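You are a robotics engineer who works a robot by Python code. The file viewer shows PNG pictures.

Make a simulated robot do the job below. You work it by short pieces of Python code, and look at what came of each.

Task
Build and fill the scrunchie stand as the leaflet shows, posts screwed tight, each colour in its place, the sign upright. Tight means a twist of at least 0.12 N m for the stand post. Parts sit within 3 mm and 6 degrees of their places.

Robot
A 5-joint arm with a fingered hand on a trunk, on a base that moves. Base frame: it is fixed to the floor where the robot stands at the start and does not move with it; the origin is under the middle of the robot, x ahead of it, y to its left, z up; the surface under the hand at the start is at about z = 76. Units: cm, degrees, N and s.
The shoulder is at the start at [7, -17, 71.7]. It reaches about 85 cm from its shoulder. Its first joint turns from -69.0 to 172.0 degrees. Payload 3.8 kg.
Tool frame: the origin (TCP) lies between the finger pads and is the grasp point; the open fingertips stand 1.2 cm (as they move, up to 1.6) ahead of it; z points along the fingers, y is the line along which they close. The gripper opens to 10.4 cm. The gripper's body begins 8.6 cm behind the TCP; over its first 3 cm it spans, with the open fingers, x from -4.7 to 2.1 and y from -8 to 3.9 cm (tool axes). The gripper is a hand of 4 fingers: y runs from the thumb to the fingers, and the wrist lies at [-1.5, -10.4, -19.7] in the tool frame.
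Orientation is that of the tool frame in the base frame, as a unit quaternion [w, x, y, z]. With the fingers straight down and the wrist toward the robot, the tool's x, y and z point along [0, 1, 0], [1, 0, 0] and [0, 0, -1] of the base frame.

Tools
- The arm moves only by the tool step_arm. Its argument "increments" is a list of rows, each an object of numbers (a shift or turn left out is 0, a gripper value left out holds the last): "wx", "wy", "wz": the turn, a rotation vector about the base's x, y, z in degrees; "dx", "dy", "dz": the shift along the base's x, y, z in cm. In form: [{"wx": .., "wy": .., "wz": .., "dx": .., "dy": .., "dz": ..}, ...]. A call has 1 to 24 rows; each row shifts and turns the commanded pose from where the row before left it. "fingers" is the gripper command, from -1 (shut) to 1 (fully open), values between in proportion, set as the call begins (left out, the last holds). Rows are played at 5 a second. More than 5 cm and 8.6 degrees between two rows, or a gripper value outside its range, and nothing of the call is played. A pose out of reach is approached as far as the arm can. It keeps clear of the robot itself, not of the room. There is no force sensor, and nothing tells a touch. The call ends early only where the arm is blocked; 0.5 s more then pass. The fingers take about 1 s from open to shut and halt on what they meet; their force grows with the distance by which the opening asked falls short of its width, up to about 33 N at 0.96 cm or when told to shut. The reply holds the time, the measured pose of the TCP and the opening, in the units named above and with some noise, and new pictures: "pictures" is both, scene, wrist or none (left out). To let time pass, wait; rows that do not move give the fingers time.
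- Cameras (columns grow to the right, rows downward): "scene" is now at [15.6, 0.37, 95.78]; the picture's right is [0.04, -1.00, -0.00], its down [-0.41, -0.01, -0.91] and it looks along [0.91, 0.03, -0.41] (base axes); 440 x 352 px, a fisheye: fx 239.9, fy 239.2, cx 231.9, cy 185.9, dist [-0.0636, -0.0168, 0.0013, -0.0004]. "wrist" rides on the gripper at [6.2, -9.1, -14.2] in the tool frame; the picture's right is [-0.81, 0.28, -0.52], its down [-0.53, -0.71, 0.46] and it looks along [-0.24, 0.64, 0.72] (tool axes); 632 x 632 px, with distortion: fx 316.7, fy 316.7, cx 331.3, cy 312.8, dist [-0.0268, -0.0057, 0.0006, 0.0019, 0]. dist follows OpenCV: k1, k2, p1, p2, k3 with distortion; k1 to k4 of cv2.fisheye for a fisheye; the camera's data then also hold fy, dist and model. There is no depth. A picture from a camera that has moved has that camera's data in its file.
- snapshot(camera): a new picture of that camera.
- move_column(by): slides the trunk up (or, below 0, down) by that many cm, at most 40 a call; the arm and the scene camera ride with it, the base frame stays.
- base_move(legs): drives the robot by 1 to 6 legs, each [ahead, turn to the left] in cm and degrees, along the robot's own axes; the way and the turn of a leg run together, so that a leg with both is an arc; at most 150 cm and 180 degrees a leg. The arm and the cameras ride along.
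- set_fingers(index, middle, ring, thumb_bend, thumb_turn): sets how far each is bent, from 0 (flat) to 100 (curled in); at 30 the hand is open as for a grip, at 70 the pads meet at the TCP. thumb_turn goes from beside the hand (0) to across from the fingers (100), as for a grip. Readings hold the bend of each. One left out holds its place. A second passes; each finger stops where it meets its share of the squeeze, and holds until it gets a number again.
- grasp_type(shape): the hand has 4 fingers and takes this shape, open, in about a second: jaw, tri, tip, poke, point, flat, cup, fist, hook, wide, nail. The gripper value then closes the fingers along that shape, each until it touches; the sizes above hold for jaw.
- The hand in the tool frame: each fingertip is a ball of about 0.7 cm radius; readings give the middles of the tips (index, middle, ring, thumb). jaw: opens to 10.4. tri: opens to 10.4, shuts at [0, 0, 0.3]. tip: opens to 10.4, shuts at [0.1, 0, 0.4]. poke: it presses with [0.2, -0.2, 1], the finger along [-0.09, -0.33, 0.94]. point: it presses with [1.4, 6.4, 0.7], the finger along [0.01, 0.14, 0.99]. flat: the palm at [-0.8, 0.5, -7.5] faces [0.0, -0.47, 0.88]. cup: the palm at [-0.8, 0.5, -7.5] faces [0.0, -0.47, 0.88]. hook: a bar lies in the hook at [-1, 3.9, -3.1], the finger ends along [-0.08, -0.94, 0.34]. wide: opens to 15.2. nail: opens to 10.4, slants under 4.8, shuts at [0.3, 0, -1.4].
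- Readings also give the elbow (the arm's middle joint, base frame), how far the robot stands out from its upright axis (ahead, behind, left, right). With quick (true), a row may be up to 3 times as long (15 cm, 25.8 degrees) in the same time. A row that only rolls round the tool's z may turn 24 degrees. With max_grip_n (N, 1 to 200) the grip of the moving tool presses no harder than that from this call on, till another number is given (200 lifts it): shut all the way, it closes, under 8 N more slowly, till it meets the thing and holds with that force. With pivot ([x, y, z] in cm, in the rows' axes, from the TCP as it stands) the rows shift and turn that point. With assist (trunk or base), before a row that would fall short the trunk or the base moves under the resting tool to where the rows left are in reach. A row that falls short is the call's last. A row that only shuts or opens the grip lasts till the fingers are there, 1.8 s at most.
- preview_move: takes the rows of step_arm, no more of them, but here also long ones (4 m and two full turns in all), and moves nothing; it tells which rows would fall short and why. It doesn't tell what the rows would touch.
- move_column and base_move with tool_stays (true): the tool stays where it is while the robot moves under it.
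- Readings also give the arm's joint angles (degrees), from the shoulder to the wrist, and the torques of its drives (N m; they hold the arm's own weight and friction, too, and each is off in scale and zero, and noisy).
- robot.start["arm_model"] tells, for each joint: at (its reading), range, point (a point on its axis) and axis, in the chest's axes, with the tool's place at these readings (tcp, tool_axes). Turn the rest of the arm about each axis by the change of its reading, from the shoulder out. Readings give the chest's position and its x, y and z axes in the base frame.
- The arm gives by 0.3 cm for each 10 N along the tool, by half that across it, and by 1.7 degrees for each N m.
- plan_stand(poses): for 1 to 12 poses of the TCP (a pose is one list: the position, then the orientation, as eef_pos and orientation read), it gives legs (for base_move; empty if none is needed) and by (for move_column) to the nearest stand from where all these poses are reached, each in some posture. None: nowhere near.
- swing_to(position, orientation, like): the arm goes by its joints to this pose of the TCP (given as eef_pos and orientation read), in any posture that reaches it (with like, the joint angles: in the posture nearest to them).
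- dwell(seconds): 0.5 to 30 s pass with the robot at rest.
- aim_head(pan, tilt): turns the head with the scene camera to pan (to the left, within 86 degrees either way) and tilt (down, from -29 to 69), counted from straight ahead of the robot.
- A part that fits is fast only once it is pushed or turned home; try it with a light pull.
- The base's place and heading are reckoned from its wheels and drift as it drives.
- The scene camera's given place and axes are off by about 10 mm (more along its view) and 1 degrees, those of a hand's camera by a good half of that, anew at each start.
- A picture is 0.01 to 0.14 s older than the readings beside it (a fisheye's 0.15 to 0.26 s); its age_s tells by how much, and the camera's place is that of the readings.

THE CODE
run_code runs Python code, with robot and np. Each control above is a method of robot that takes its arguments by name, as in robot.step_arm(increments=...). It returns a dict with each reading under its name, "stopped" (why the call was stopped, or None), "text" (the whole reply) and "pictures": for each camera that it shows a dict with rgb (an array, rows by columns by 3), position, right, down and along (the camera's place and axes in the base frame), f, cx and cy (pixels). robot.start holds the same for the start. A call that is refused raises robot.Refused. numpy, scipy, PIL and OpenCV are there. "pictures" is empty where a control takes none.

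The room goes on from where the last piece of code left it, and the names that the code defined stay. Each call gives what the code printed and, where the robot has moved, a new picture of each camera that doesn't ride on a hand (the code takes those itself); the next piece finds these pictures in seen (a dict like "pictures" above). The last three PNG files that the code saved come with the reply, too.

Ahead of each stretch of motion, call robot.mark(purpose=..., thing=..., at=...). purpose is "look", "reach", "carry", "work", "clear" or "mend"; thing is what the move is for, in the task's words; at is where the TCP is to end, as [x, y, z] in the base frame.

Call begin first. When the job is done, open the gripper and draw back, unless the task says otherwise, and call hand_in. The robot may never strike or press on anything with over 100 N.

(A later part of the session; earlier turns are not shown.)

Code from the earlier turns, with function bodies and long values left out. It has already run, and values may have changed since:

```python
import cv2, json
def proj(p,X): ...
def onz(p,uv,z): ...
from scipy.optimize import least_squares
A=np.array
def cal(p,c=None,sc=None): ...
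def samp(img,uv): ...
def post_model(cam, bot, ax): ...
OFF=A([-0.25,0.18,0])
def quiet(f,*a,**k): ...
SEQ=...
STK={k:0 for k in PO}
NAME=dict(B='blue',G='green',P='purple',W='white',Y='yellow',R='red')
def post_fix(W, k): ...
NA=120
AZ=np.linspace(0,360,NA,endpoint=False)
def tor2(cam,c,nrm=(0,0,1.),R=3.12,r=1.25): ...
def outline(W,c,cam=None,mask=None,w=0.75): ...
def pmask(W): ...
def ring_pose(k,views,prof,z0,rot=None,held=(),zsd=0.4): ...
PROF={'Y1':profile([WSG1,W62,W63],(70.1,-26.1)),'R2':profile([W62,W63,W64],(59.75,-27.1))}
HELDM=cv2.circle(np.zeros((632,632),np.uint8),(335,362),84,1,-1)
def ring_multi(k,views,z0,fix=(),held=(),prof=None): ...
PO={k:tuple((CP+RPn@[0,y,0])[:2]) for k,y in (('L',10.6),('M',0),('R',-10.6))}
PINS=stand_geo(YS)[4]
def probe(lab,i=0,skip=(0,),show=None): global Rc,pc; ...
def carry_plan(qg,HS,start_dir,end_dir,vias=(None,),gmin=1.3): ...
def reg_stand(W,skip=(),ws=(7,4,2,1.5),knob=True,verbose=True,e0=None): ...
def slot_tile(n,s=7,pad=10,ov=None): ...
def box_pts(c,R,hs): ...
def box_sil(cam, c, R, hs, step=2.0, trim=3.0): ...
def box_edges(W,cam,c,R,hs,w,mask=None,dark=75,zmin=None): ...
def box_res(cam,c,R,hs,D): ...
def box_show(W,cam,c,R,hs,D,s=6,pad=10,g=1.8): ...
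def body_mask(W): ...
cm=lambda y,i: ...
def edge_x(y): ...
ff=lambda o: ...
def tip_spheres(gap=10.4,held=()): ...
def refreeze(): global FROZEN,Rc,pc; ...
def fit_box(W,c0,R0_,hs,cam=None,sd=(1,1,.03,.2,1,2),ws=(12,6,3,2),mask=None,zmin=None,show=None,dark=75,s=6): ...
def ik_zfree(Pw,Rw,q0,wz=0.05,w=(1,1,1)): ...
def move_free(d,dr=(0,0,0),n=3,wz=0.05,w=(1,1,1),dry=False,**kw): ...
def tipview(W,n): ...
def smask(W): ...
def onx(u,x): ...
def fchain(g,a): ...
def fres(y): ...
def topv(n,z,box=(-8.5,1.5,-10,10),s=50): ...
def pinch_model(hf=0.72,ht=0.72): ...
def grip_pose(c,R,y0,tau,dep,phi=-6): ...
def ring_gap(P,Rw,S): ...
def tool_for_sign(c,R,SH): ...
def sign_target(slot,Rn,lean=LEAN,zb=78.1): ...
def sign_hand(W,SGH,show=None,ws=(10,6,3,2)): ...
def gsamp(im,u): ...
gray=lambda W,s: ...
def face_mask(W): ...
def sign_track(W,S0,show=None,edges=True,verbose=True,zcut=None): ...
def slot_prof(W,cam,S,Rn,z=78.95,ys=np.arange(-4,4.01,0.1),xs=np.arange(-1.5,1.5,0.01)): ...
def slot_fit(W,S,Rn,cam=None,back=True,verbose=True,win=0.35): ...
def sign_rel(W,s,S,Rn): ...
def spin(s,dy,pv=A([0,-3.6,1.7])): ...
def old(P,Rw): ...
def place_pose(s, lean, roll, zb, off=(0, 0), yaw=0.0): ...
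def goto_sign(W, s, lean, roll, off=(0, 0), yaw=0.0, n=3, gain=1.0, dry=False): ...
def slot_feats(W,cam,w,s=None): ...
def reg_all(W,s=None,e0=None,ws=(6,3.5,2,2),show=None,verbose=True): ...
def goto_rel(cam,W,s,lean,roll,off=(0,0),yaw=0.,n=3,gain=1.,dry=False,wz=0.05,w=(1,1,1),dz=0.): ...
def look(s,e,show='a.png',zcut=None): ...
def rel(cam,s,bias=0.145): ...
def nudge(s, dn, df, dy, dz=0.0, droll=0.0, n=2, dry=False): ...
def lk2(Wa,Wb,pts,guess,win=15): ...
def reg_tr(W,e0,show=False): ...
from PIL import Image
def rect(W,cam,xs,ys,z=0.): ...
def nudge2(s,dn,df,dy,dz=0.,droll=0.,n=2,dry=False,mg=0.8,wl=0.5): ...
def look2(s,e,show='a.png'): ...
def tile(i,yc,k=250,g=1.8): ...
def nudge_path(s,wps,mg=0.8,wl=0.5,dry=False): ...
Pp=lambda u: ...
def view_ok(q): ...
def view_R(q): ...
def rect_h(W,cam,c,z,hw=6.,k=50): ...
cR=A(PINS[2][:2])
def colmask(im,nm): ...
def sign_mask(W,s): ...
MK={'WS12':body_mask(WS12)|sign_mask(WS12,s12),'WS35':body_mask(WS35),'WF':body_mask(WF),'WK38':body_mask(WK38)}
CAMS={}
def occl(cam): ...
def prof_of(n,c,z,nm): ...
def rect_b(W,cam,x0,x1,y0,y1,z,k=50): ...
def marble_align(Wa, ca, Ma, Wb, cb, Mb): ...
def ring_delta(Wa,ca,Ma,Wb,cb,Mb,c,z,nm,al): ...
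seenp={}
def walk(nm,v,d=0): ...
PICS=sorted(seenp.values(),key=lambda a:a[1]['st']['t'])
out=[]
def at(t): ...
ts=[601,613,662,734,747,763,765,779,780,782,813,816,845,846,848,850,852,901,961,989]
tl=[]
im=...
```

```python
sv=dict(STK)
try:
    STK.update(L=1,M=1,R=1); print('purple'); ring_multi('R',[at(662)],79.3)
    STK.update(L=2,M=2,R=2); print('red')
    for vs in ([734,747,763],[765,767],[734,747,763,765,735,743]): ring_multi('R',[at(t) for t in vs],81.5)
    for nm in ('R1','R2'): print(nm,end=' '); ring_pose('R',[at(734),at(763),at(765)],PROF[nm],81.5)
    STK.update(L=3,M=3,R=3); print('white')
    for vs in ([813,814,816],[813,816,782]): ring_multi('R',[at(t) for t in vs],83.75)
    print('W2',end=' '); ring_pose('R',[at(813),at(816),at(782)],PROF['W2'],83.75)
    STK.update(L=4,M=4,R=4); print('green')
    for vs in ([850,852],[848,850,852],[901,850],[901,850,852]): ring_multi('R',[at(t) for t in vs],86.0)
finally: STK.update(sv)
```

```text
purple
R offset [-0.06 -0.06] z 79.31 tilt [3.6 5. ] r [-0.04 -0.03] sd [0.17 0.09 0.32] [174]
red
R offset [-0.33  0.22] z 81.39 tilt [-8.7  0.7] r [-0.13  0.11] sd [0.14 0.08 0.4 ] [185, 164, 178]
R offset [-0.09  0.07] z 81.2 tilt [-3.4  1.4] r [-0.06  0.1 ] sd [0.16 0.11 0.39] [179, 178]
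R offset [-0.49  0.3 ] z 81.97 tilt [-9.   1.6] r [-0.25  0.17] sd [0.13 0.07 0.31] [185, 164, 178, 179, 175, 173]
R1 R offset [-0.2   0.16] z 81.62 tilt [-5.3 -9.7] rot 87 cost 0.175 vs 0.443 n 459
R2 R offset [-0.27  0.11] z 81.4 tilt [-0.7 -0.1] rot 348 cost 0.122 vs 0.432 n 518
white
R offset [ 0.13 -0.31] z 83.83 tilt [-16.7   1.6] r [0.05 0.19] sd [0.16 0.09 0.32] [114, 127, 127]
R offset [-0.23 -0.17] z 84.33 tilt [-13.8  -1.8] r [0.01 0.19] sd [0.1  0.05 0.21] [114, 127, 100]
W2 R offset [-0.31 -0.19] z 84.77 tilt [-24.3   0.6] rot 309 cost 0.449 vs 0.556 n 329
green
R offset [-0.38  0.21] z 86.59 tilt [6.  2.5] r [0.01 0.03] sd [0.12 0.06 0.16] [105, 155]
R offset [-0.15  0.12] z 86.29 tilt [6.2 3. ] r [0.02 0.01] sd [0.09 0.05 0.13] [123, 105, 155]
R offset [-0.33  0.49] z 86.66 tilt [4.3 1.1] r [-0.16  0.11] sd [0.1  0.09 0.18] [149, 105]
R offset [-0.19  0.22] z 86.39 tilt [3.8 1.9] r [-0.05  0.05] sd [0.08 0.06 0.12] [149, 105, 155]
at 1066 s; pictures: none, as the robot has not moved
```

```python
sv=dict(STK); STK.update(L=3,M=3,R=3); WV_={}
tl=[]
for t in (782,813,814,816):
    W_=at(t); P=quiet(post_fix,W_,'R'); c=dict(cal(W_)); d=P-cR; c['position']=c['position']-[d[0],d[1],0]; WV_[t]=(W_,c); print(t,d.round(2),(c['position']-A([*cR,83.75])).round(1))
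    im=rect_h(W_,c,cR,83.75,6.,50); im=np.clip(255*(np.clip(im,0,255)/235)**1.6,0,255).astype(np.uint8)[:600,:600].copy()
    for r0 in (4.37,1.87,1.25): cv2.circle(im,(300,300),int(r0*50),(0,200,255),1)
    tl.append(im)
STK.update(sv)
Image.fromarray(np.vstack([np.hstack(tl[:2]),np.hstack(tl[2:])])).save('a.png')
img=np.full((500,1200,3),255,np.uint8)
for j,(k,p) in enumerate(PROF.items()):
    for a,v in zip(AZ,p[:NA]):
        if np.isfinite(v): cv2.circle(img,(int(a%360/360*600),int(45+j*80-v*70)),2,(0,0,0),-1)
    for a,v in zip(AZ,p[NA:]):
        if np.isfinite(v): cv2.circle(img,(600+int(a%360/360*600),int(45+j*80-v*70)),2,(255,0,0),-1)
    cv2.line(img,(0,45+j*80),(1200,45+j*80),(200,200,200),1); cv2.putText(img,k,(3,25+j*80),0,0.6,(0,0,255),1)
Image.fromarray(img).save('b.png')
```

```text
782 [0.01 0.5 ] [-9.  -5.9 16.9]
813 [-0.33  0.29] [-10.3   5.3  26.4]
814 [-0.22  0.34] [-10.1   5.   18.7]
816 [-0.38  0.41] [-10.1   5.1  18.7]
at 1066 s; pictures: a.png, b.png
```

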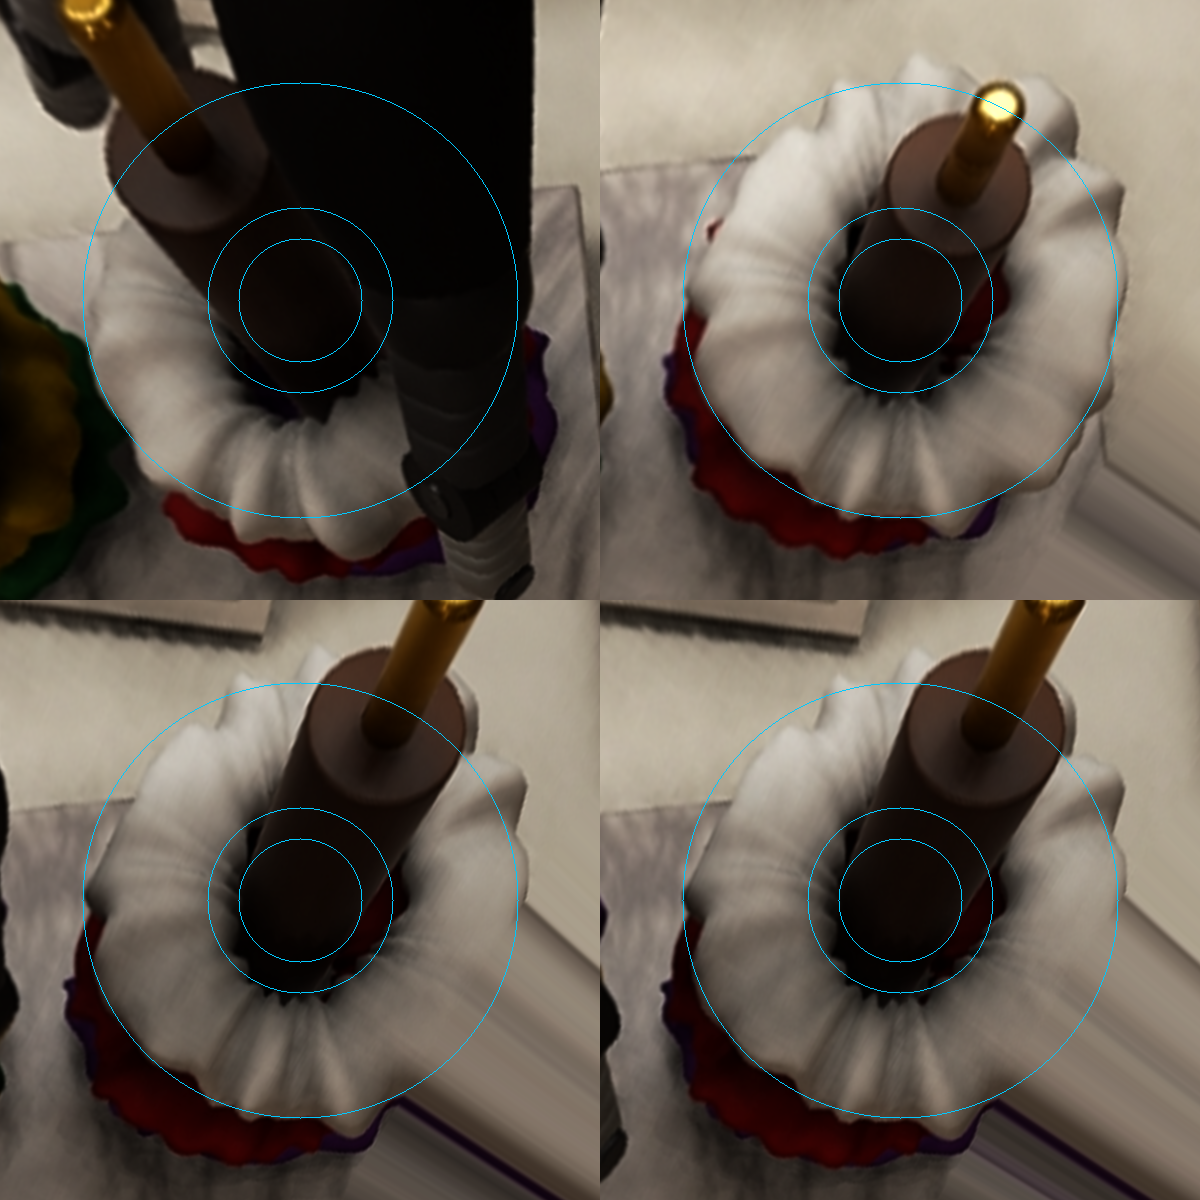

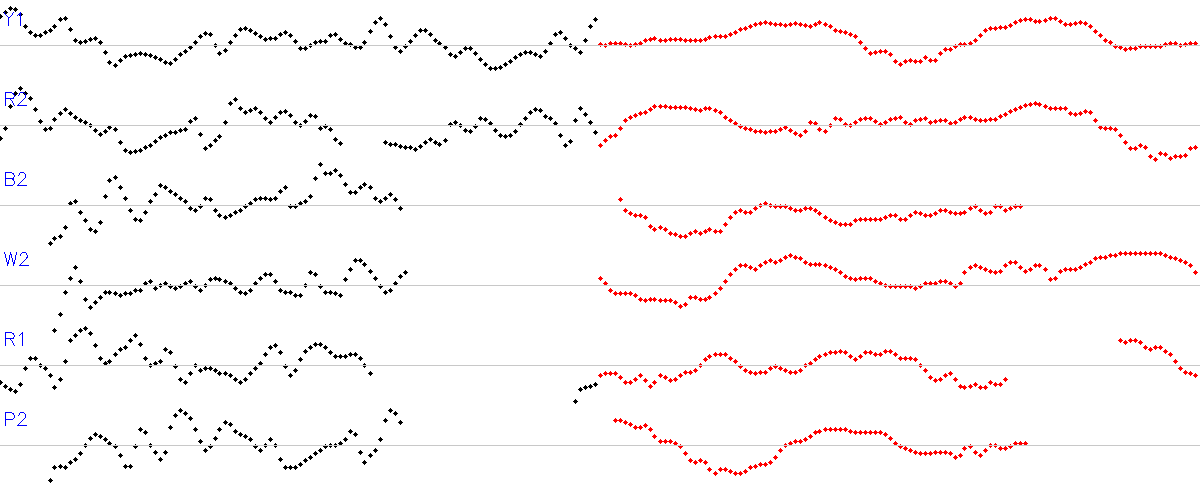

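```python
outer=A([(690,295),(693,270),(705,250),(722,218),(740,180),(765,150),(790,128),(815,125),(825,95),(838,80),(860,83),(895,80),(912,55),(930,60),(960,72),(1020,80),(1045,78),(1072,105),(1078,140),(1075,157),(1110,165),(1125,190),(1118,230),(1127,270),(1122,310),(1110,350),(1110,385),(1085,420),(1075,455),(1050,488),(1000,495),(975,520),(950,535),(920,515),(890,517),(850,520),(825,505),(800,475),(760,465),(725,435),(705,395),(695,355),(705,318)],float)
W_,c=WV_[813]; I=rect_h(W_,c,cR,83.75,6.,100); Ie=np.clip(255*np.clip((I-40)/170,0,1)**1.3,0,255).astype(np.uint8).copy()
for p in outer: cv2.circle(Ie,(int((p[0]-600)*2),int(p[1]*2)),4,(255,0,0),-1)
for k in range(0,1200,100): cv2.putText(Ie,str(k),(k,15),0,0.5,(0,0,255),1); cv2.putText(Ie,str(k),(0,k),0,0.5,(0,0,255),1)
Image.fromarray(Ie).save('a.png')
XY=np.c_[(300-outer[:,1])/50,(900-outer[:,0])/50]; a=np.degrees(np.arctan2(XY[:,1],XY[:,0]))%360; o=np.argsort(a); rad=np.interp(AZ%360,a[o],np.hypot(*XY.T)[o],period=360)
Pw=np.c_[cR+rad[:,None]*np.c_[np.cos(np.radians(AZ)),np.sin(np.radians(AZ))],np.full(NA,83.75)]; Eo=proj(c,Pw)
for z in (83.6,83.8,84.0,84.2):
    def rs(x):
        U,N,S,_,_=tor2(c,A([*(cR+x[:2]),z])); U,N,S=U[:NA],N[:NA],S[:NA]; j=np.argmin(np.linalg.norm(Eo[:,None]-U[None],axis=2),1); return ((Eo-U[j])*N[j]).sum(1)/S[j]-x[2]
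    print(z,least_squares(rs,[0,0,0.],diff_step=None,jac='3-point').x.round(2))
```

```text
83.6 [ 0.04 -0.31  0.03]
83.8 [-0.03 -0.26 -0.01]
84.0 [-0.11 -0.22 -0.04]
84.2 [-0.19 -0.17 -0.07]
at 1066 s; pictures: a.png
```

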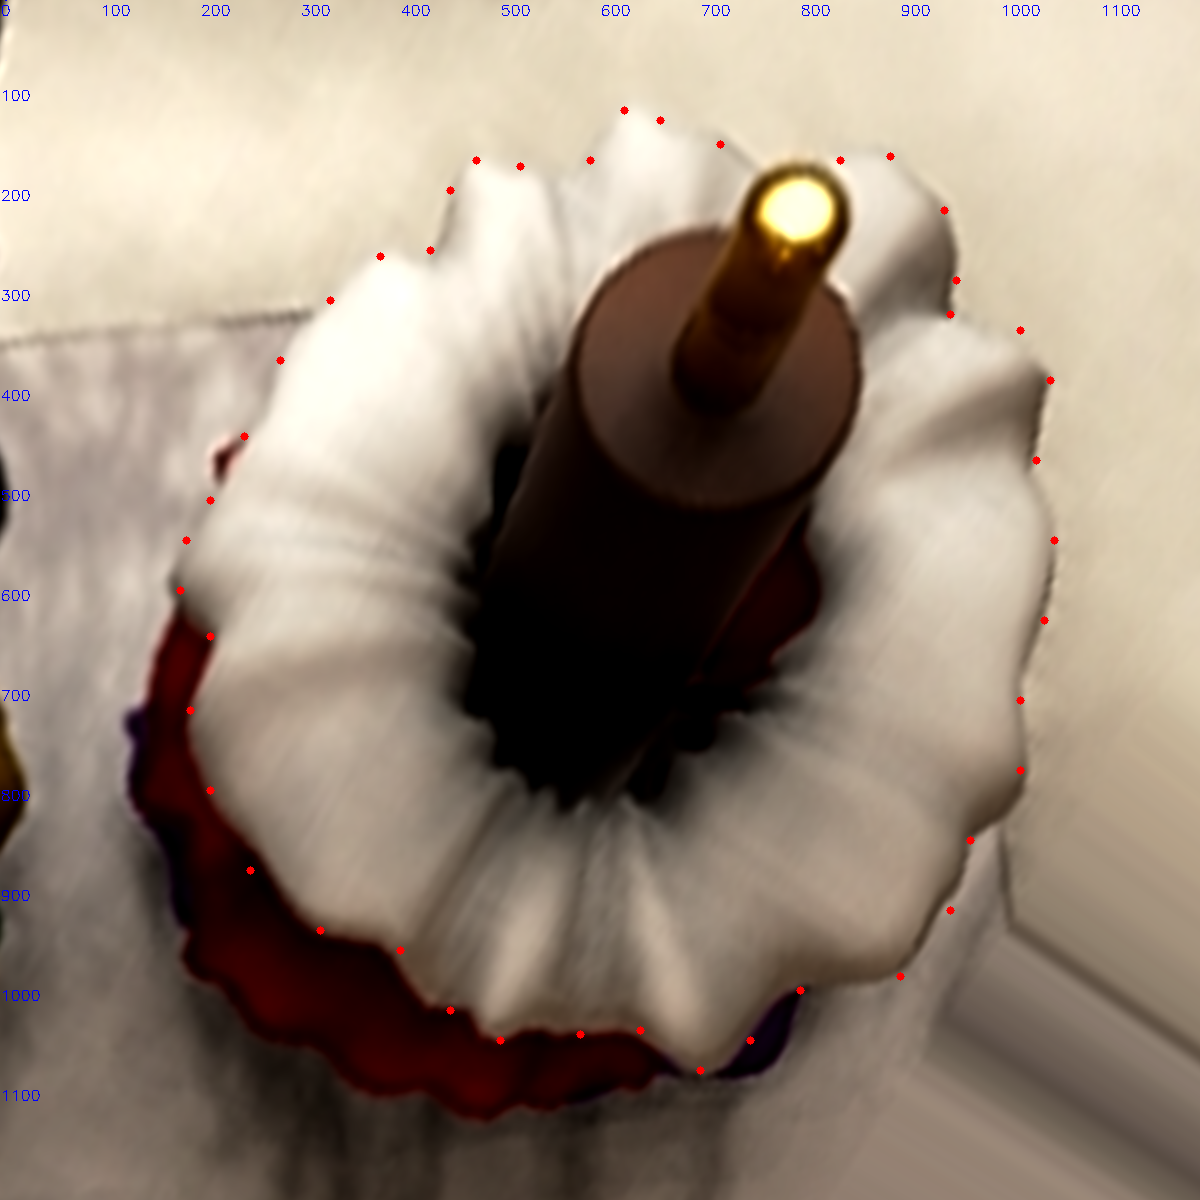

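```python
def sheet(k,fn,t0=612,t1=907):
    c0=A(PO[k]); tl=[]; last=None
    for nm,W_ in PICS:
        t=W_['st']['t']
        if not t0<t<t1: continue
        c=cal(W_); C=A([*c0,83.]); u=proj(c,C[None])[0]; v=c['position']-C
        if not((u>10).all() and (u<622).all() and np.linalg.norm(v)<50) or abs(v[1])>26: continue
        z=79.3 if t<680 else 81.7 if t<745 else 84.1 if t<795 else 86.5
        im=np.clip(rect_h(W_,c,c0,z,6.,200/12)*1.3,0,255).astype(np.uint8)[:200,:200].copy(); cv2.putText(im,'%.1f'%t,(3,16),0,0.55,(255,255,0),2); cv2.putText(im,'%.0f,%.0f,%.0f'%tuple(v),(3,195),0,0.5,(0,255,255),1); tl.append(im)
    while len(tl)%8: tl.append(np.zeros((200,200,3),np.uint8))
    Image.fromarray(np.vstack([np.hstack(tl[i:i+8]) for i in range(0,len(tl),8)])).save(fn)
sheet('L','a.png'); sheet('M','b.png'); sheet('R','c.png')
```

```text
at 1066 s; pictures: a.png, b.png, c.png
```

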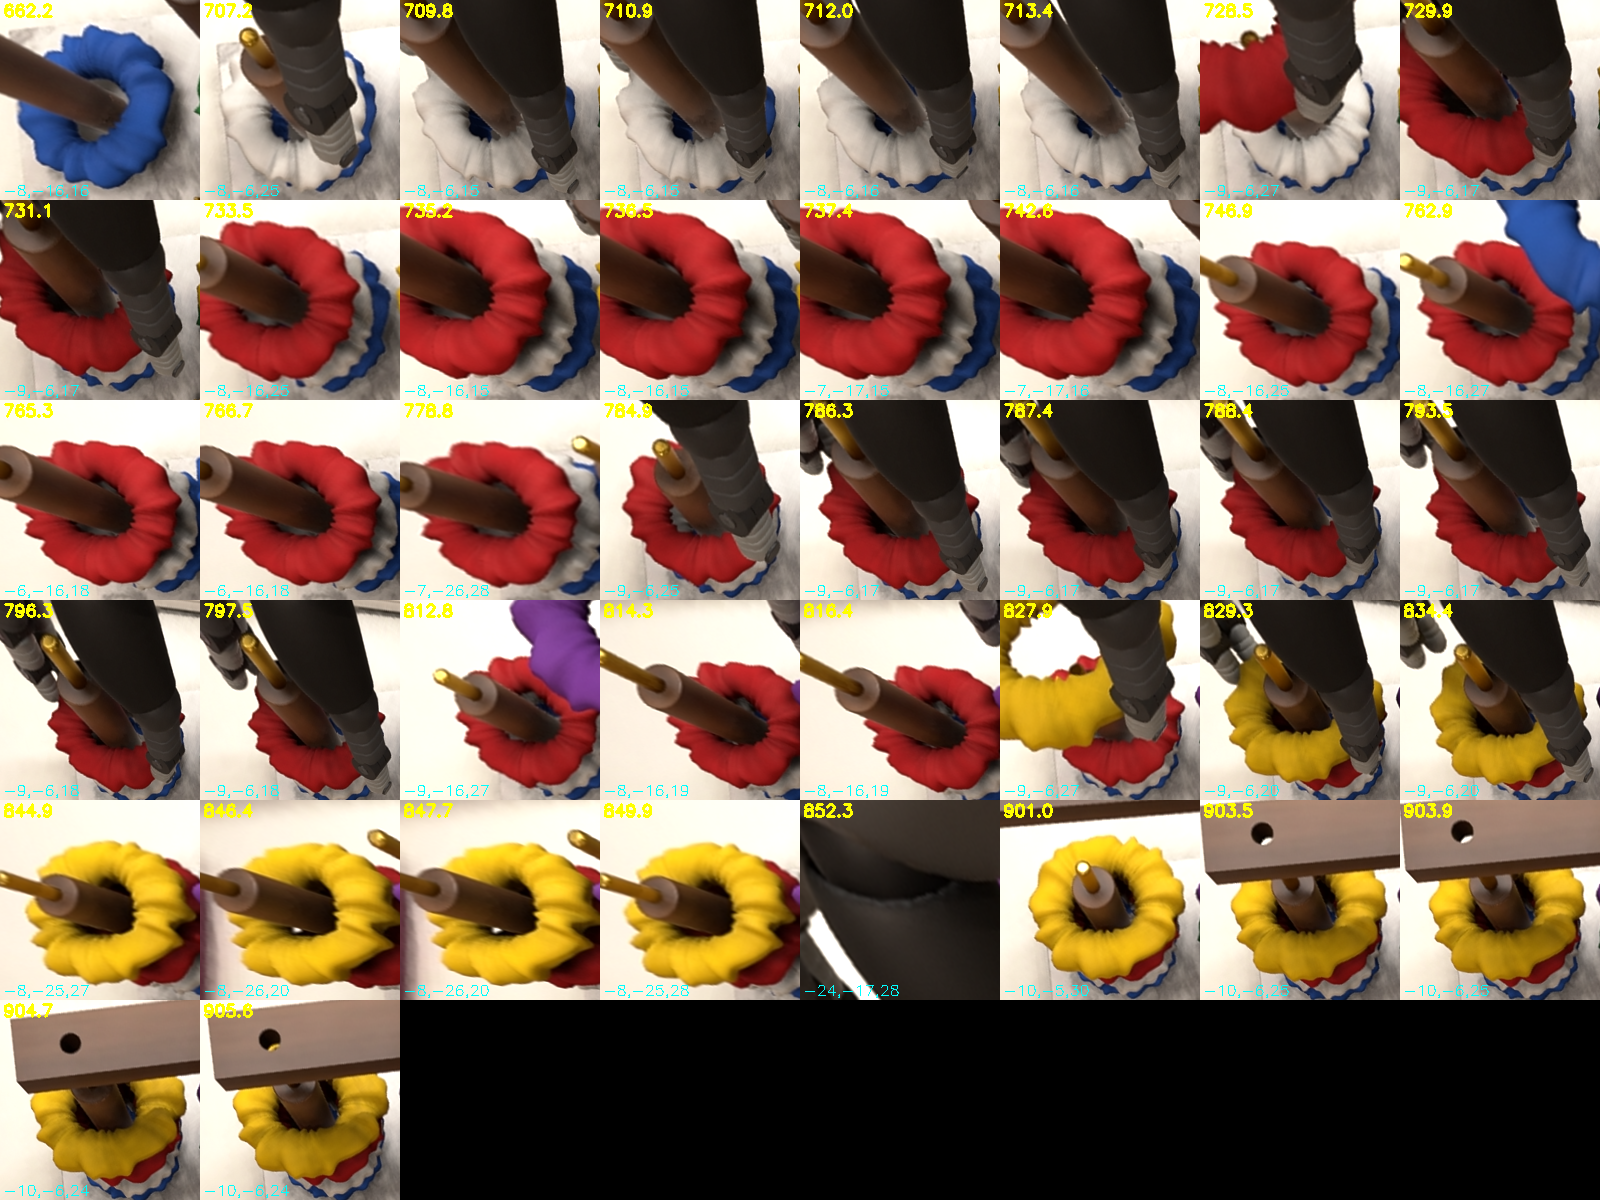

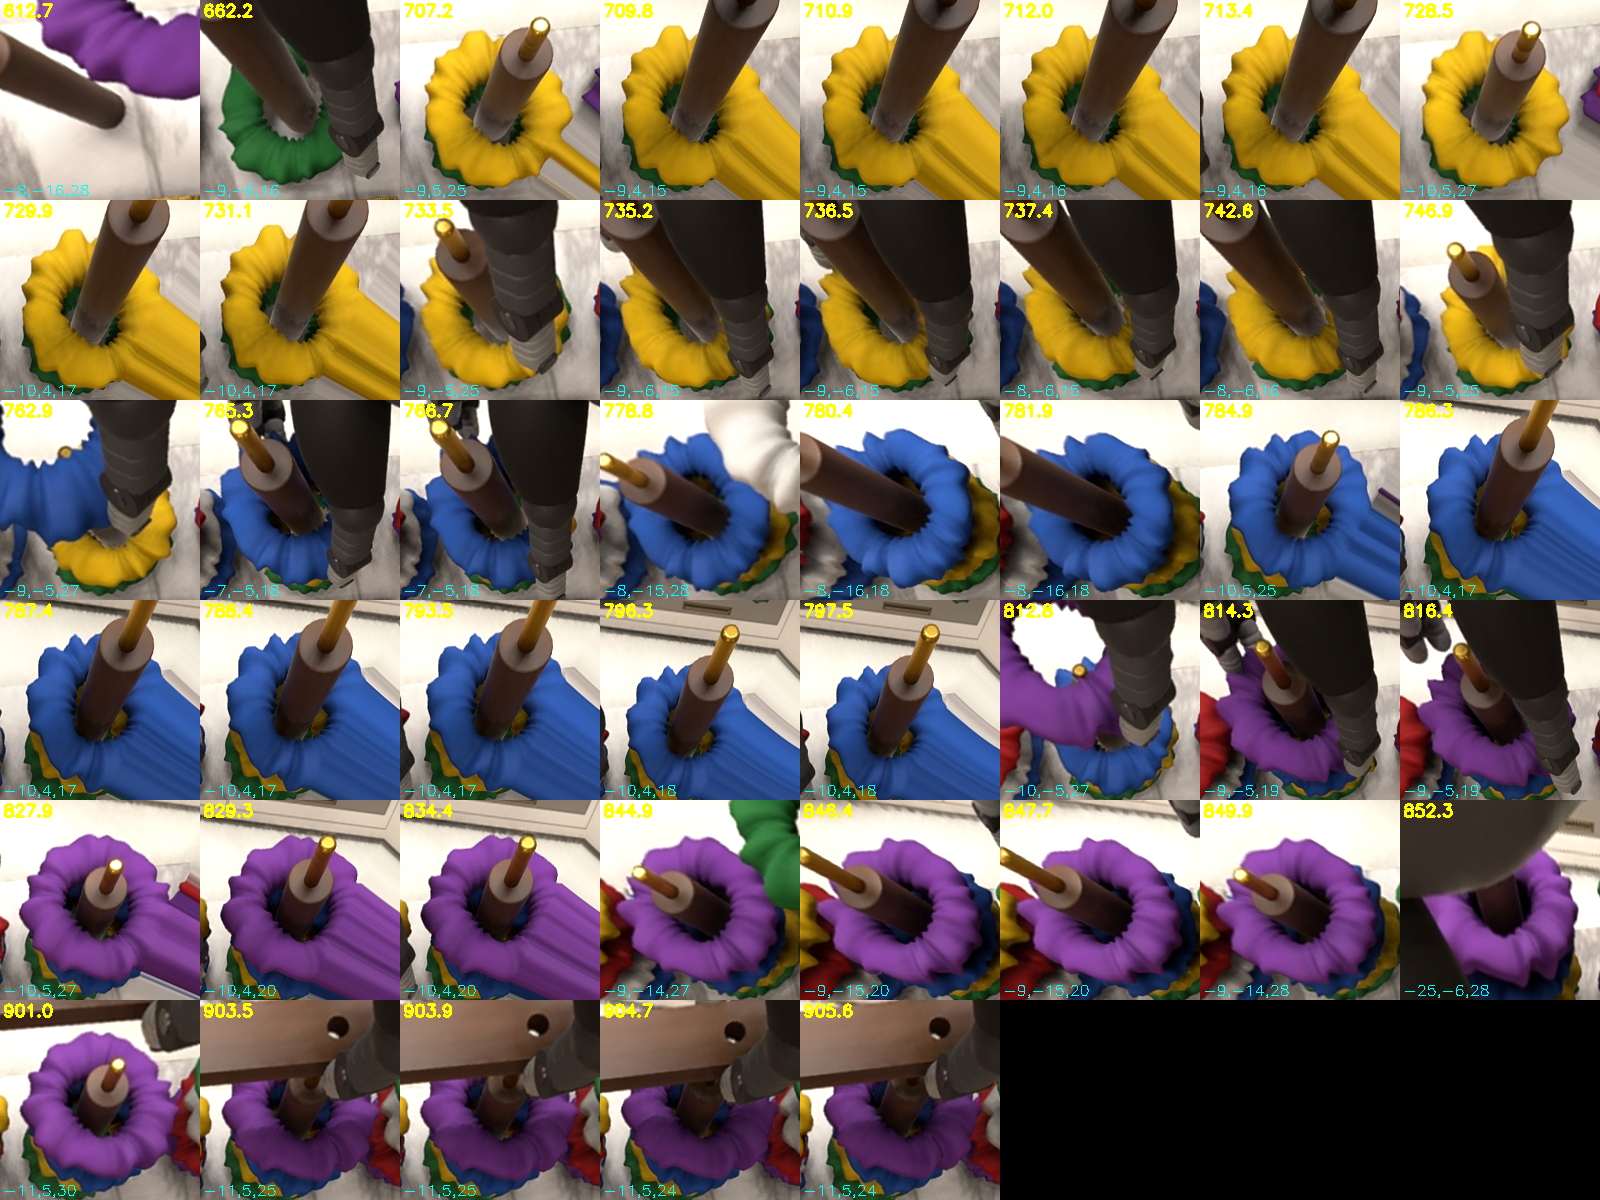

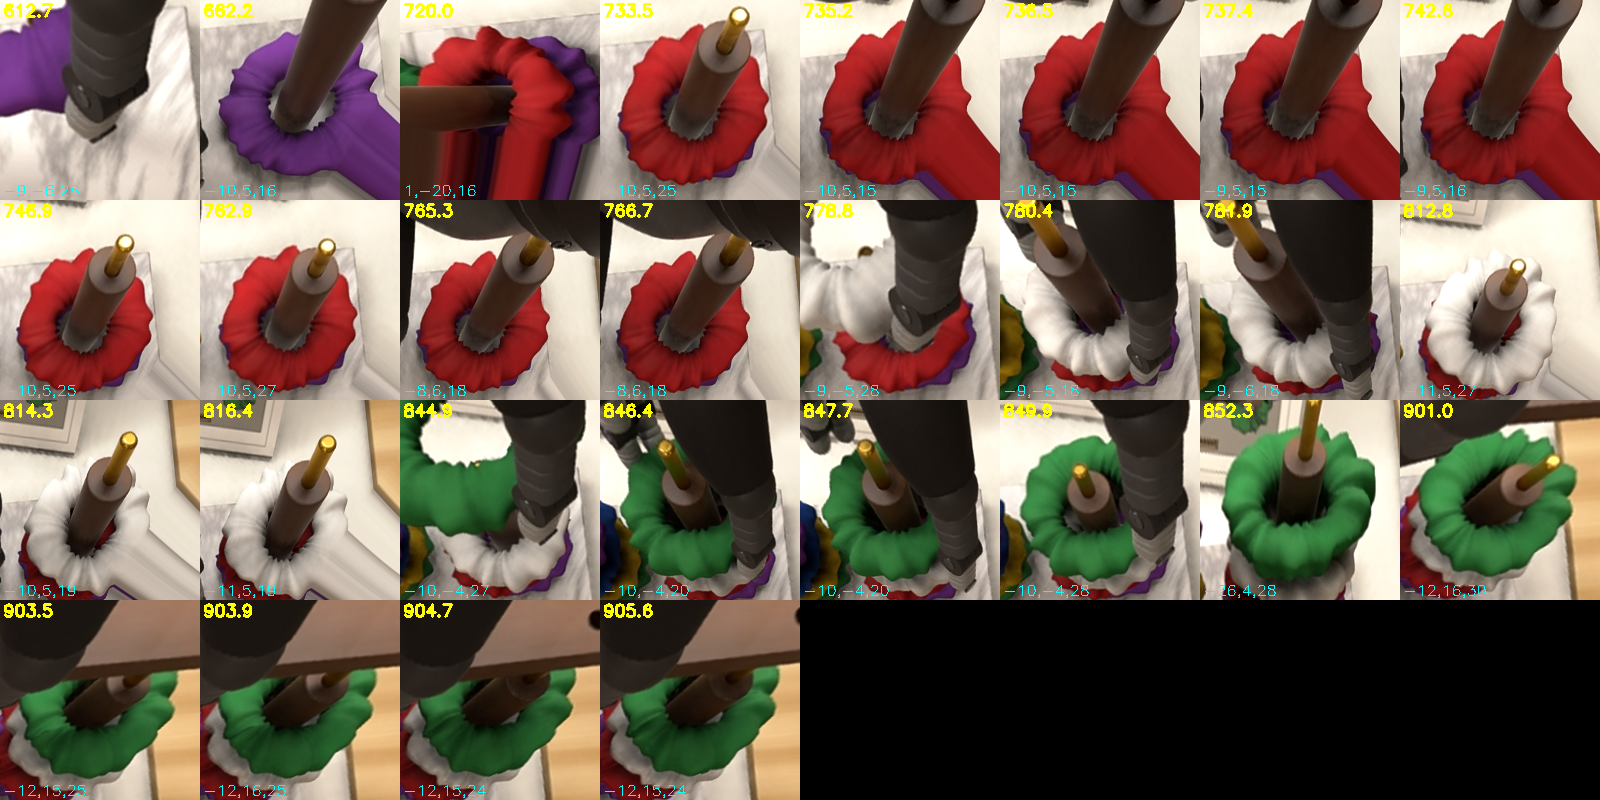

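```python
def ring_m2(k,ts,z0,layer,zsd=1.0,tsd=0.02,held=(),lab=''):
    sv=dict(STK); STK.update(L=layer,M=layer,R=layer); Dd=[]
    try:
        for t in ts:
            W=at(t); cam=dict(cal(W)); P0=PO[k]
            for it in range(2): PO[k]=tuple(quiet(post_fix,W,k))
            m=pmask(W); d=A(PO[k])-A(P0); PO[k]=P0; cam['position']=cam['position']-[d[0],d[1],0]
            if t in held: m=m|HELDM
            o=outline(W,[*PO[k],z0],cam,m)
            if o is not None: Dd.append((cam,)+o)
    finally: STK.update(sv)
    def res(x):
        out=[]
        for cam,E,ok,e,hz in Dd:
            U,N,S,_,_=tor2(cam,A([*PO[k],z0])+x[:3],[x[3],x[4],1]); rr_=np.r_[np.full(NA,x[5]),np.full(NA,x[6])]; out.append((((E-U)*N).sum(1)/S-rr_)[ok]/0.2)
        return np.r_[np.concatenate(out)/3,x[2]/zsd,x[3:5]/tsd,x[5:]/0.06]
    so=least_squares(res,np.zeros(7)); x=so.x; sd=np.sqrt(np.diag(np.linalg.inv(so.jac.T@so.jac)))
    print(k,layer,lab,'offset',x[:2].round(2),'|%.2f|'%np.hypot(*x[:2]),'z',round(z0+x[2],2),'r',x[5:].round(2),'sd',sd[:3].round(2),[int(d[2].sum()) for d in Dd]); return x
CASES=[('L',[662.2],1,'blue',()),('M',[662.2],1,'green',()),('R',[662.2],1,'purple',()),
 ('M',[742.6,746.9],2,'yellow',()),('M',[728.5,731.1,733.5],2,'yellow(before reseat)',()),('R',[720.0,733.5,762.9,765.3],2,'red',()),
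 ('L',[797.5,812.8,816.4],3,'red',(812.8,)),('M',[778.8,781.9,784.9,787.4],3,'blue',(778.8,)),
 ('L',[834.4,849.9,901.0],4,'yellow',()),('M',[827.9,834.4,847.7,849.9,901.0],4,'purple',()),('R',[847.7,849.9,852.3,901.0],4,'green',())]
print('free z')
for k,ts,ly,lab,hd in CASES:
    if len(ts)>2: ring_m2(k,ts,79.3+2.35*(ly-1),ly,held=hd,lab=lab)
```

```text
free z
M 2 yellow(before reseat) offset [-0.21  0.16] |0.26| z 81.16 r [0.03 0.02] sd [0.08 0.05 0.21] [170, 142, 89]
R 2 red offset [-0.28  0.22] |0.36| z 81.7 r [-0.11  0.07] sd [0.05 0.04 0.11] [64, 178, 176, 175]
L 3 red offset [-0.28 -0.66] |0.71| z 84.58 r [-0.15 -0.02] sd [0.1  0.17 0.27] [90, 101, 131]
M 3 blue offset [-0.32 -0.06] |0.33| z 83.95 r [-0.1   0.02] sd [0.05 0.04 0.08] [126, 152, 174, 152]
L 4 yellow offset [-0.27 -0.29] |0.40| z 86.38 r [-0.06 -0.04] sd [0.06 0.07 0.13] [113, 132, 197]
M 4 purple offset [-0.17 -0.03] |0.17| z 86.1 r [-0.03  0.02] sd [0.04 0.03 0.07] [188, 166, 106, 171, 196]
R 4 green offset [-0.    0.14] |0.14| z 86.2 r [-0.04  0.02] sd [0.07 0.04 0.09] [118, 104, 148, 129]
at 1066 s; pictures: none, as the robot has not moved
```

```python
for k,ts,ly,lab,hd in CASES: ring_m2(k,ts,79.25+2.3*(ly-1),ly,zsd=0.02,held=hd,lab=lab)
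print()
for t in (812.8,814.3,816.4,797.5): ring_m2('L',[t],83.85,3,zsd=0.02,held=(812.8,),lab='red %s'%t)
for t in (834.4,849.9,901.0): ring_m2('L',[t],86.15,4,zsd=0.02,lab='yellow %s'%t)
for t in (720.0,733.5,746.9,762.9,765.3): ring_m2('R',[t],81.55,2,zsd=0.02,lab='red %s'%t)
for t in (778.8,781.9,784.9,787.4): ring_m2('M',[t],83.85,3,zsd=0.02,held=(778.8,),lab='blue %s'%t)
```

```text
L 1 blue offset [-0.31  0.18] |0.36| z 79.25 r [ 0.01 -0.03] sd [0.07 0.09 0.02] [169]
M 1 green offset [-0.44 -0.13] |0.46| z 79.25 r [-0.04 -0.04] sd [0.13 0.1  0.02] [68]
R 1 purple offset [-0.06 -0.09] |0.11| z 79.25 r [-0.03 -0.02] sd [0.08 0.06 0.02] [173]
M 2 yellow offset [-0.27 -0.13] |0.30| z 81.55 r [ 0.01 -0.  ] sd [0.08 0.08 0.02] [100, 83]
M 2 yellow(before reseat) offset [-0.33  0.2 ] |0.38| z 81.55 r [-0.01  0.04] sd [0.05 0.04 0.02] [171, 148, 90]
R 2 red offset [-0.23  0.18] |0.30| z 81.55 r [-0.09  0.04] sd [0.04 0.04 0.02] [70, 179, 177, 176]
L 3 red offset [-0.07 -0.24] |0.25| z 83.85 r [-0.1  -0.01] sd [0.06 0.06 0.02] [93, 107, 127]
M 3 blue offset [-0.29 -0.06] |0.30| z 83.86 r [-0.1   0.02] sd [0.04 0.04 0.02] [129, 163, 173, 155]
L 4 yellow offset [-0.23 -0.23] |0.33| z 86.15 r [-0.05 -0.01] sd [0.04 0.05 0.02] [119, 134, 202]
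M 4 purple offset [-0.19 -0.04] |0.20| z 86.14 r [-0.03  0.02] sd [0.04 0.03 0.02] [189, 170, 115, 177, 196]
R 4 green offset [0.02 0.13] |0.13| z 86.15 r [-0.04  0.03] sd [0.05 0.04 0.02] [119, 104, 159, 131]

L 3 red 812.8 offset [ 0.21 -0.47] |0.52| z 83.85 r [-0.03 -0.01] sd [0.09 0.1  0.02] [107]
L 3 red 814.3 offset [-0.02 -0.34] |0.34| z 83.85 r [-0.1   0.02] sd [0.07 0.09 0.02] [160]
L 3 red 816.4 offset [-0.42  0.05] |0.42| z 83.85 r [-0.05 -0.01] sd [0.09 0.1  0.02] [127]
L 3 red 797.5 offset [ 0.24 -0.5 ] |0.56| z 83.85 r [ 0.02 -0.  ] sd [0.1  0.11 0.02] [93]
L 4 yellow 834.4 offset [-0.08 -0.18] |0.20| z 86.15 r [-0.04  0.  ] sd [0.09 0.09 0.02] [119]
L 4 yellow 849.9 offset [-0.46 -0.28] |0.53| z 86.15 r [-0.03 -0.07] sd [0.08 0.11 0.02] [134]
L 4 yellow 901.0 offset [-0.19 -0.24] |0.30| z 86.15 r [-0.03  0.01] sd [0.07 0.06 0.02] [202]
R 2 red 720.0 offset [-0.13  0.33] |0.35| z 81.55 r [-0.07 -0.06] sd [0.12 0.14 0.02] [70]
R 2 red 733.5 offset [-0.26  0.21] |0.33| z 81.55 r [-0.04  0.04] sd [0.08 0.06 0.02] [179]
R 2 red 746.9 offset [-0.47  0.33] |0.58| z 81.55 r [-0.08  0.02] sd [0.09 0.07 0.02] [141]
R 2 red 762.9 offset [-0.3  0.2] |0.36| z 81.55 r [-0.04  0.04] sd [0.08 0.06 0.02] [177]
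R 2 red 765.3 offset [-0.17  0.13] |0.21| z 81.55 r [-0.06  0.05] sd [0.08 0.06 0.02] [176]
M 3 blue 778.8 offset [-0.12 -0.18] |0.22| z 83.85 r [-0.  0.] sd [0.08 0.09 0.02] [129]
M 3 blue 781.9 offset [-0.4   0.13] |0.42| z 83.85 r [-0.07 -0.01] sd [0.07 0.09 0.02] [163]
M 3 blue 784.9 offset [-0.11 -0.16] |0.20| z 83.85 r [-0.03  0.01] sd [0.08 0.06 0.02] [173]
M 3 blue 787.4 offset [-0.47 -0.06] |0.47| z 83.85 r [-0.03  0.01] sd [0.09 0.07 0.02] [155]
at 1066 s; pictures: none, as the robot has not moved
```

```python
def reg_post(W,k,layer):
    sv=dict(STK); STK.update(L=layer,M=layer,R=layer); P0=PO[k]
    try:
        for it in range(3): PO[k]=tuple(quiet(post_fix,W,k))
        m=pmask(W); d=A(PO[k])-A(P0)
    finally: PO[k]=P0; STK.update(sv)
    cam=dict(cal(W)); cam['position']=cam['position']-[d[0],d[1],0]; return cam,m
def outer_edges(W,cam,m,c):
    o=outline(W,c,cam,m,w=0.95)
    if o is None: return None
    E,ok=o[0][:NA].copy(),o[1][:NA].copy(); U,N,S,_,_=tor2(cam,A(c,float)); N=N[:NA]; E0=E.copy(); s=np.linspace(-3,3,25)
    for it in range(2):
        v=samp(W['rgbf'],np.clip(E[:,None]+s[None,:,None]*N[:,None],0,630)); fg,bg=v[:,:3].mean(1),v[:,-3:].mean(1); ax=bg-fg; t=((v-fg[:,None])*ax[:,None]).sum(2)/np.maximum((ax**2).sum(1),1)[:,None]
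        off=3-np.clip(t,0,1).mean(1)*6.25+0.125; E=E+np.clip(off,-1.5,1.5)[:,None]*N
    Ui=np.clip((E+3*N).round().astype(int),0,631); ok&=(m[Ui[:,1],Ui[:,0]]==0)&(np.linalg.norm(ax,axis=1)>15)&((E+3*N>1)&(E+3*N<630)).all(1)
    return E,ok,E0
def fit_outer(k,ts,layer,held=(),lab='',zsd=0.02,tiles=None,r0=0.0,rsd=0.05):
    z=79.25+2.3*(layer-1); D=[]
    for t in ts:
        W=at(t); cam,m=reg_post(W,k,layer); m=m|HELDM if t in held else m; o=outer_edges(W,cam,m,[*PO[k],z])
        if o is not None: D.append((W,cam)+o)
    cnt=np.maximum(sum(d[3].astype(int) for d in D),1)
    def res(x,j=2):
        out=[]
        for d in D:
            U,N,S,_,_=tor2(d[1],A([*PO[k],z])+x[:3]); out.append(((((d[j]-U[:NA])*N[:NA]).sum(1)/S[:NA]-x[3])/np.sqrt(cnt))[d[3]]/0.2/2.2)
        return np.r_[np.concatenate(out),x[2]/zsd,(x[3]-r0)/rsd]
    so=least_squares(res,np.zeros(4)); x=so.x; sd=np.sqrt(np.diag(np.linalg.inv(so.jac.T@so.jac))); x0=least_squares(res,np.zeros(4),args=(4,)).x
    print(k,layer,lab,ts,'offset',x[:2].round(2),'|%.2f|'%np.hypot(*x[:2]),'dz %.2f r %.2f'%(x[2],x[3]),'sd',sd[:2].round(2),'(chroma',x0[:2].round(2),') cover',int((sum(d[3].astype(int) for d in D)>0).sum()))
    if tiles is not None:
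        W,cam,E,ok,_=D[0]; im=np.clip(rect_h(W,cam,A(PO[k]),z,6.,33.34)*1.2,0,255).astype(np.uint8)[:400,:400].copy(); pp=lambda u:tuple(((A(PO[k])+6-onz(cam,u[None],z)[0,:2])*33.34)[::-1].round().astype(int).tolist())
        for u in E[ok]: cv2.circle(im,pp(u),1,(0,255,255),-1)
        for u in tor2(cam,A([*PO[k],z]))[0][:NA:2]: cv2.circle(im,pp(u),1,(255,0,255),-1)
        for u in post_model(cam,A([*PO[k],78.1]),A([0,0,1.]))[0][21:]: cv2.circle(im,pp(u),1,(0,255,0),-1)
        cv2.putText(im,'%s%d %.0f'%(k,layer,ts[0]),(3,18),0,0.6,(0,0,0),2); tiles.append(im)
    return x
tl=[]
for k,t,ly,lab in (('L',662.2,1,'blue'),('M',662.2,1,'green'),('R',662.2,1,'purple'),('M',728.5,2,'yellow0'),('R',762.9,2,'red'),('L',814.3,3,'red'),('M',784.9,3,'blue'),('M',781.9,3,'blue'),('L',901.0,4,'yellow'),('M',901.0,4,'purple'),('M',849.9,4,'purple'),('R',901.0,4,'green')):
    fit_outer(k,[t],ly,lab=lab,tiles=tl)
Image.fromarray(np.vstack([np.hstack(tl[i:i+4]) for i in range(0,12,4)])).save('a.png')
```

```text
L 1 blue [662.2] offset [-0.1  -0.25] |0.27| dz 0.00 r 0.02 sd [0.07 0.08] (chroma [-0.1  -0.29] ) cover 103
M 1 green [662.2] offset [-0.55 -0.36] |0.66| dz -0.00 r -0.02 sd [0.15 0.13] (chroma [-0.5  -0.43] ) cover 26
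R 1 purple [662.2] offset [-0.15 -0.02] |0.15| dz -0.00 r -0.03 sd [0.08 0.07] (chroma [-0.14 -0.03] ) cover 82
M 2 yellow0 [728.5] offset [-0.32  0.27] |0.42| dz 0.00 r 0.01 sd [0.08 0.06] (chroma [-0.37  0.29] ) cover 100
R 2 red [762.9] offset [-0.27  0.2 ] |0.33| dz 0.00 r -0.00 sd [0.07 0.06] (chroma [-0.28  0.18] ) cover 103
L 3 red [814.3] offset [ 0.01 -0.41] |0.41| dz -0.00 r -0.08 sd [0.07 0.08] (chroma [-0.02 -0.45] ) cover 103
M 3 blue [784.9] offset [-0.13 -0.11] |0.17| dz 0.00 r -0.01 sd [0.08 0.07] (chroma [-0.12 -0.14] ) cover 86
M 3 blue [781.9] offset [-0.42  0.11] |0.43| dz -0.00 r -0.06 sd [0.07 0.09] (chroma [-0.44  0.12] ) cover 97
L 4 yellow [901.0] offset [-0.23 -0.28] |0.36| dz 0.00 r -0.01 sd [0.06 0.06] (chroma [-0.26 -0.29] ) cover 120
M 4 purple [901.0] offset [-0.19 -0.08] |0.21| dz 0.00 r 0.01 sd [0.06 0.06] (chroma [-0.22 -0.1 ] ) cover 114
M 4 purple [849.9] offset [-0.18 -0.23] |0.30| dz -0.00 r -0.04 sd [0.06 0.07] (chroma [-0.27 -0.25] ) cover 114
R 4 green [901.0] offset [0.12 0.16] |0.20| dz 0.00 r -0.00 sd [0.08 0.07] (chroma [0.15 0.16] ) cover 88
at 1066 s; pictures: a.png
```

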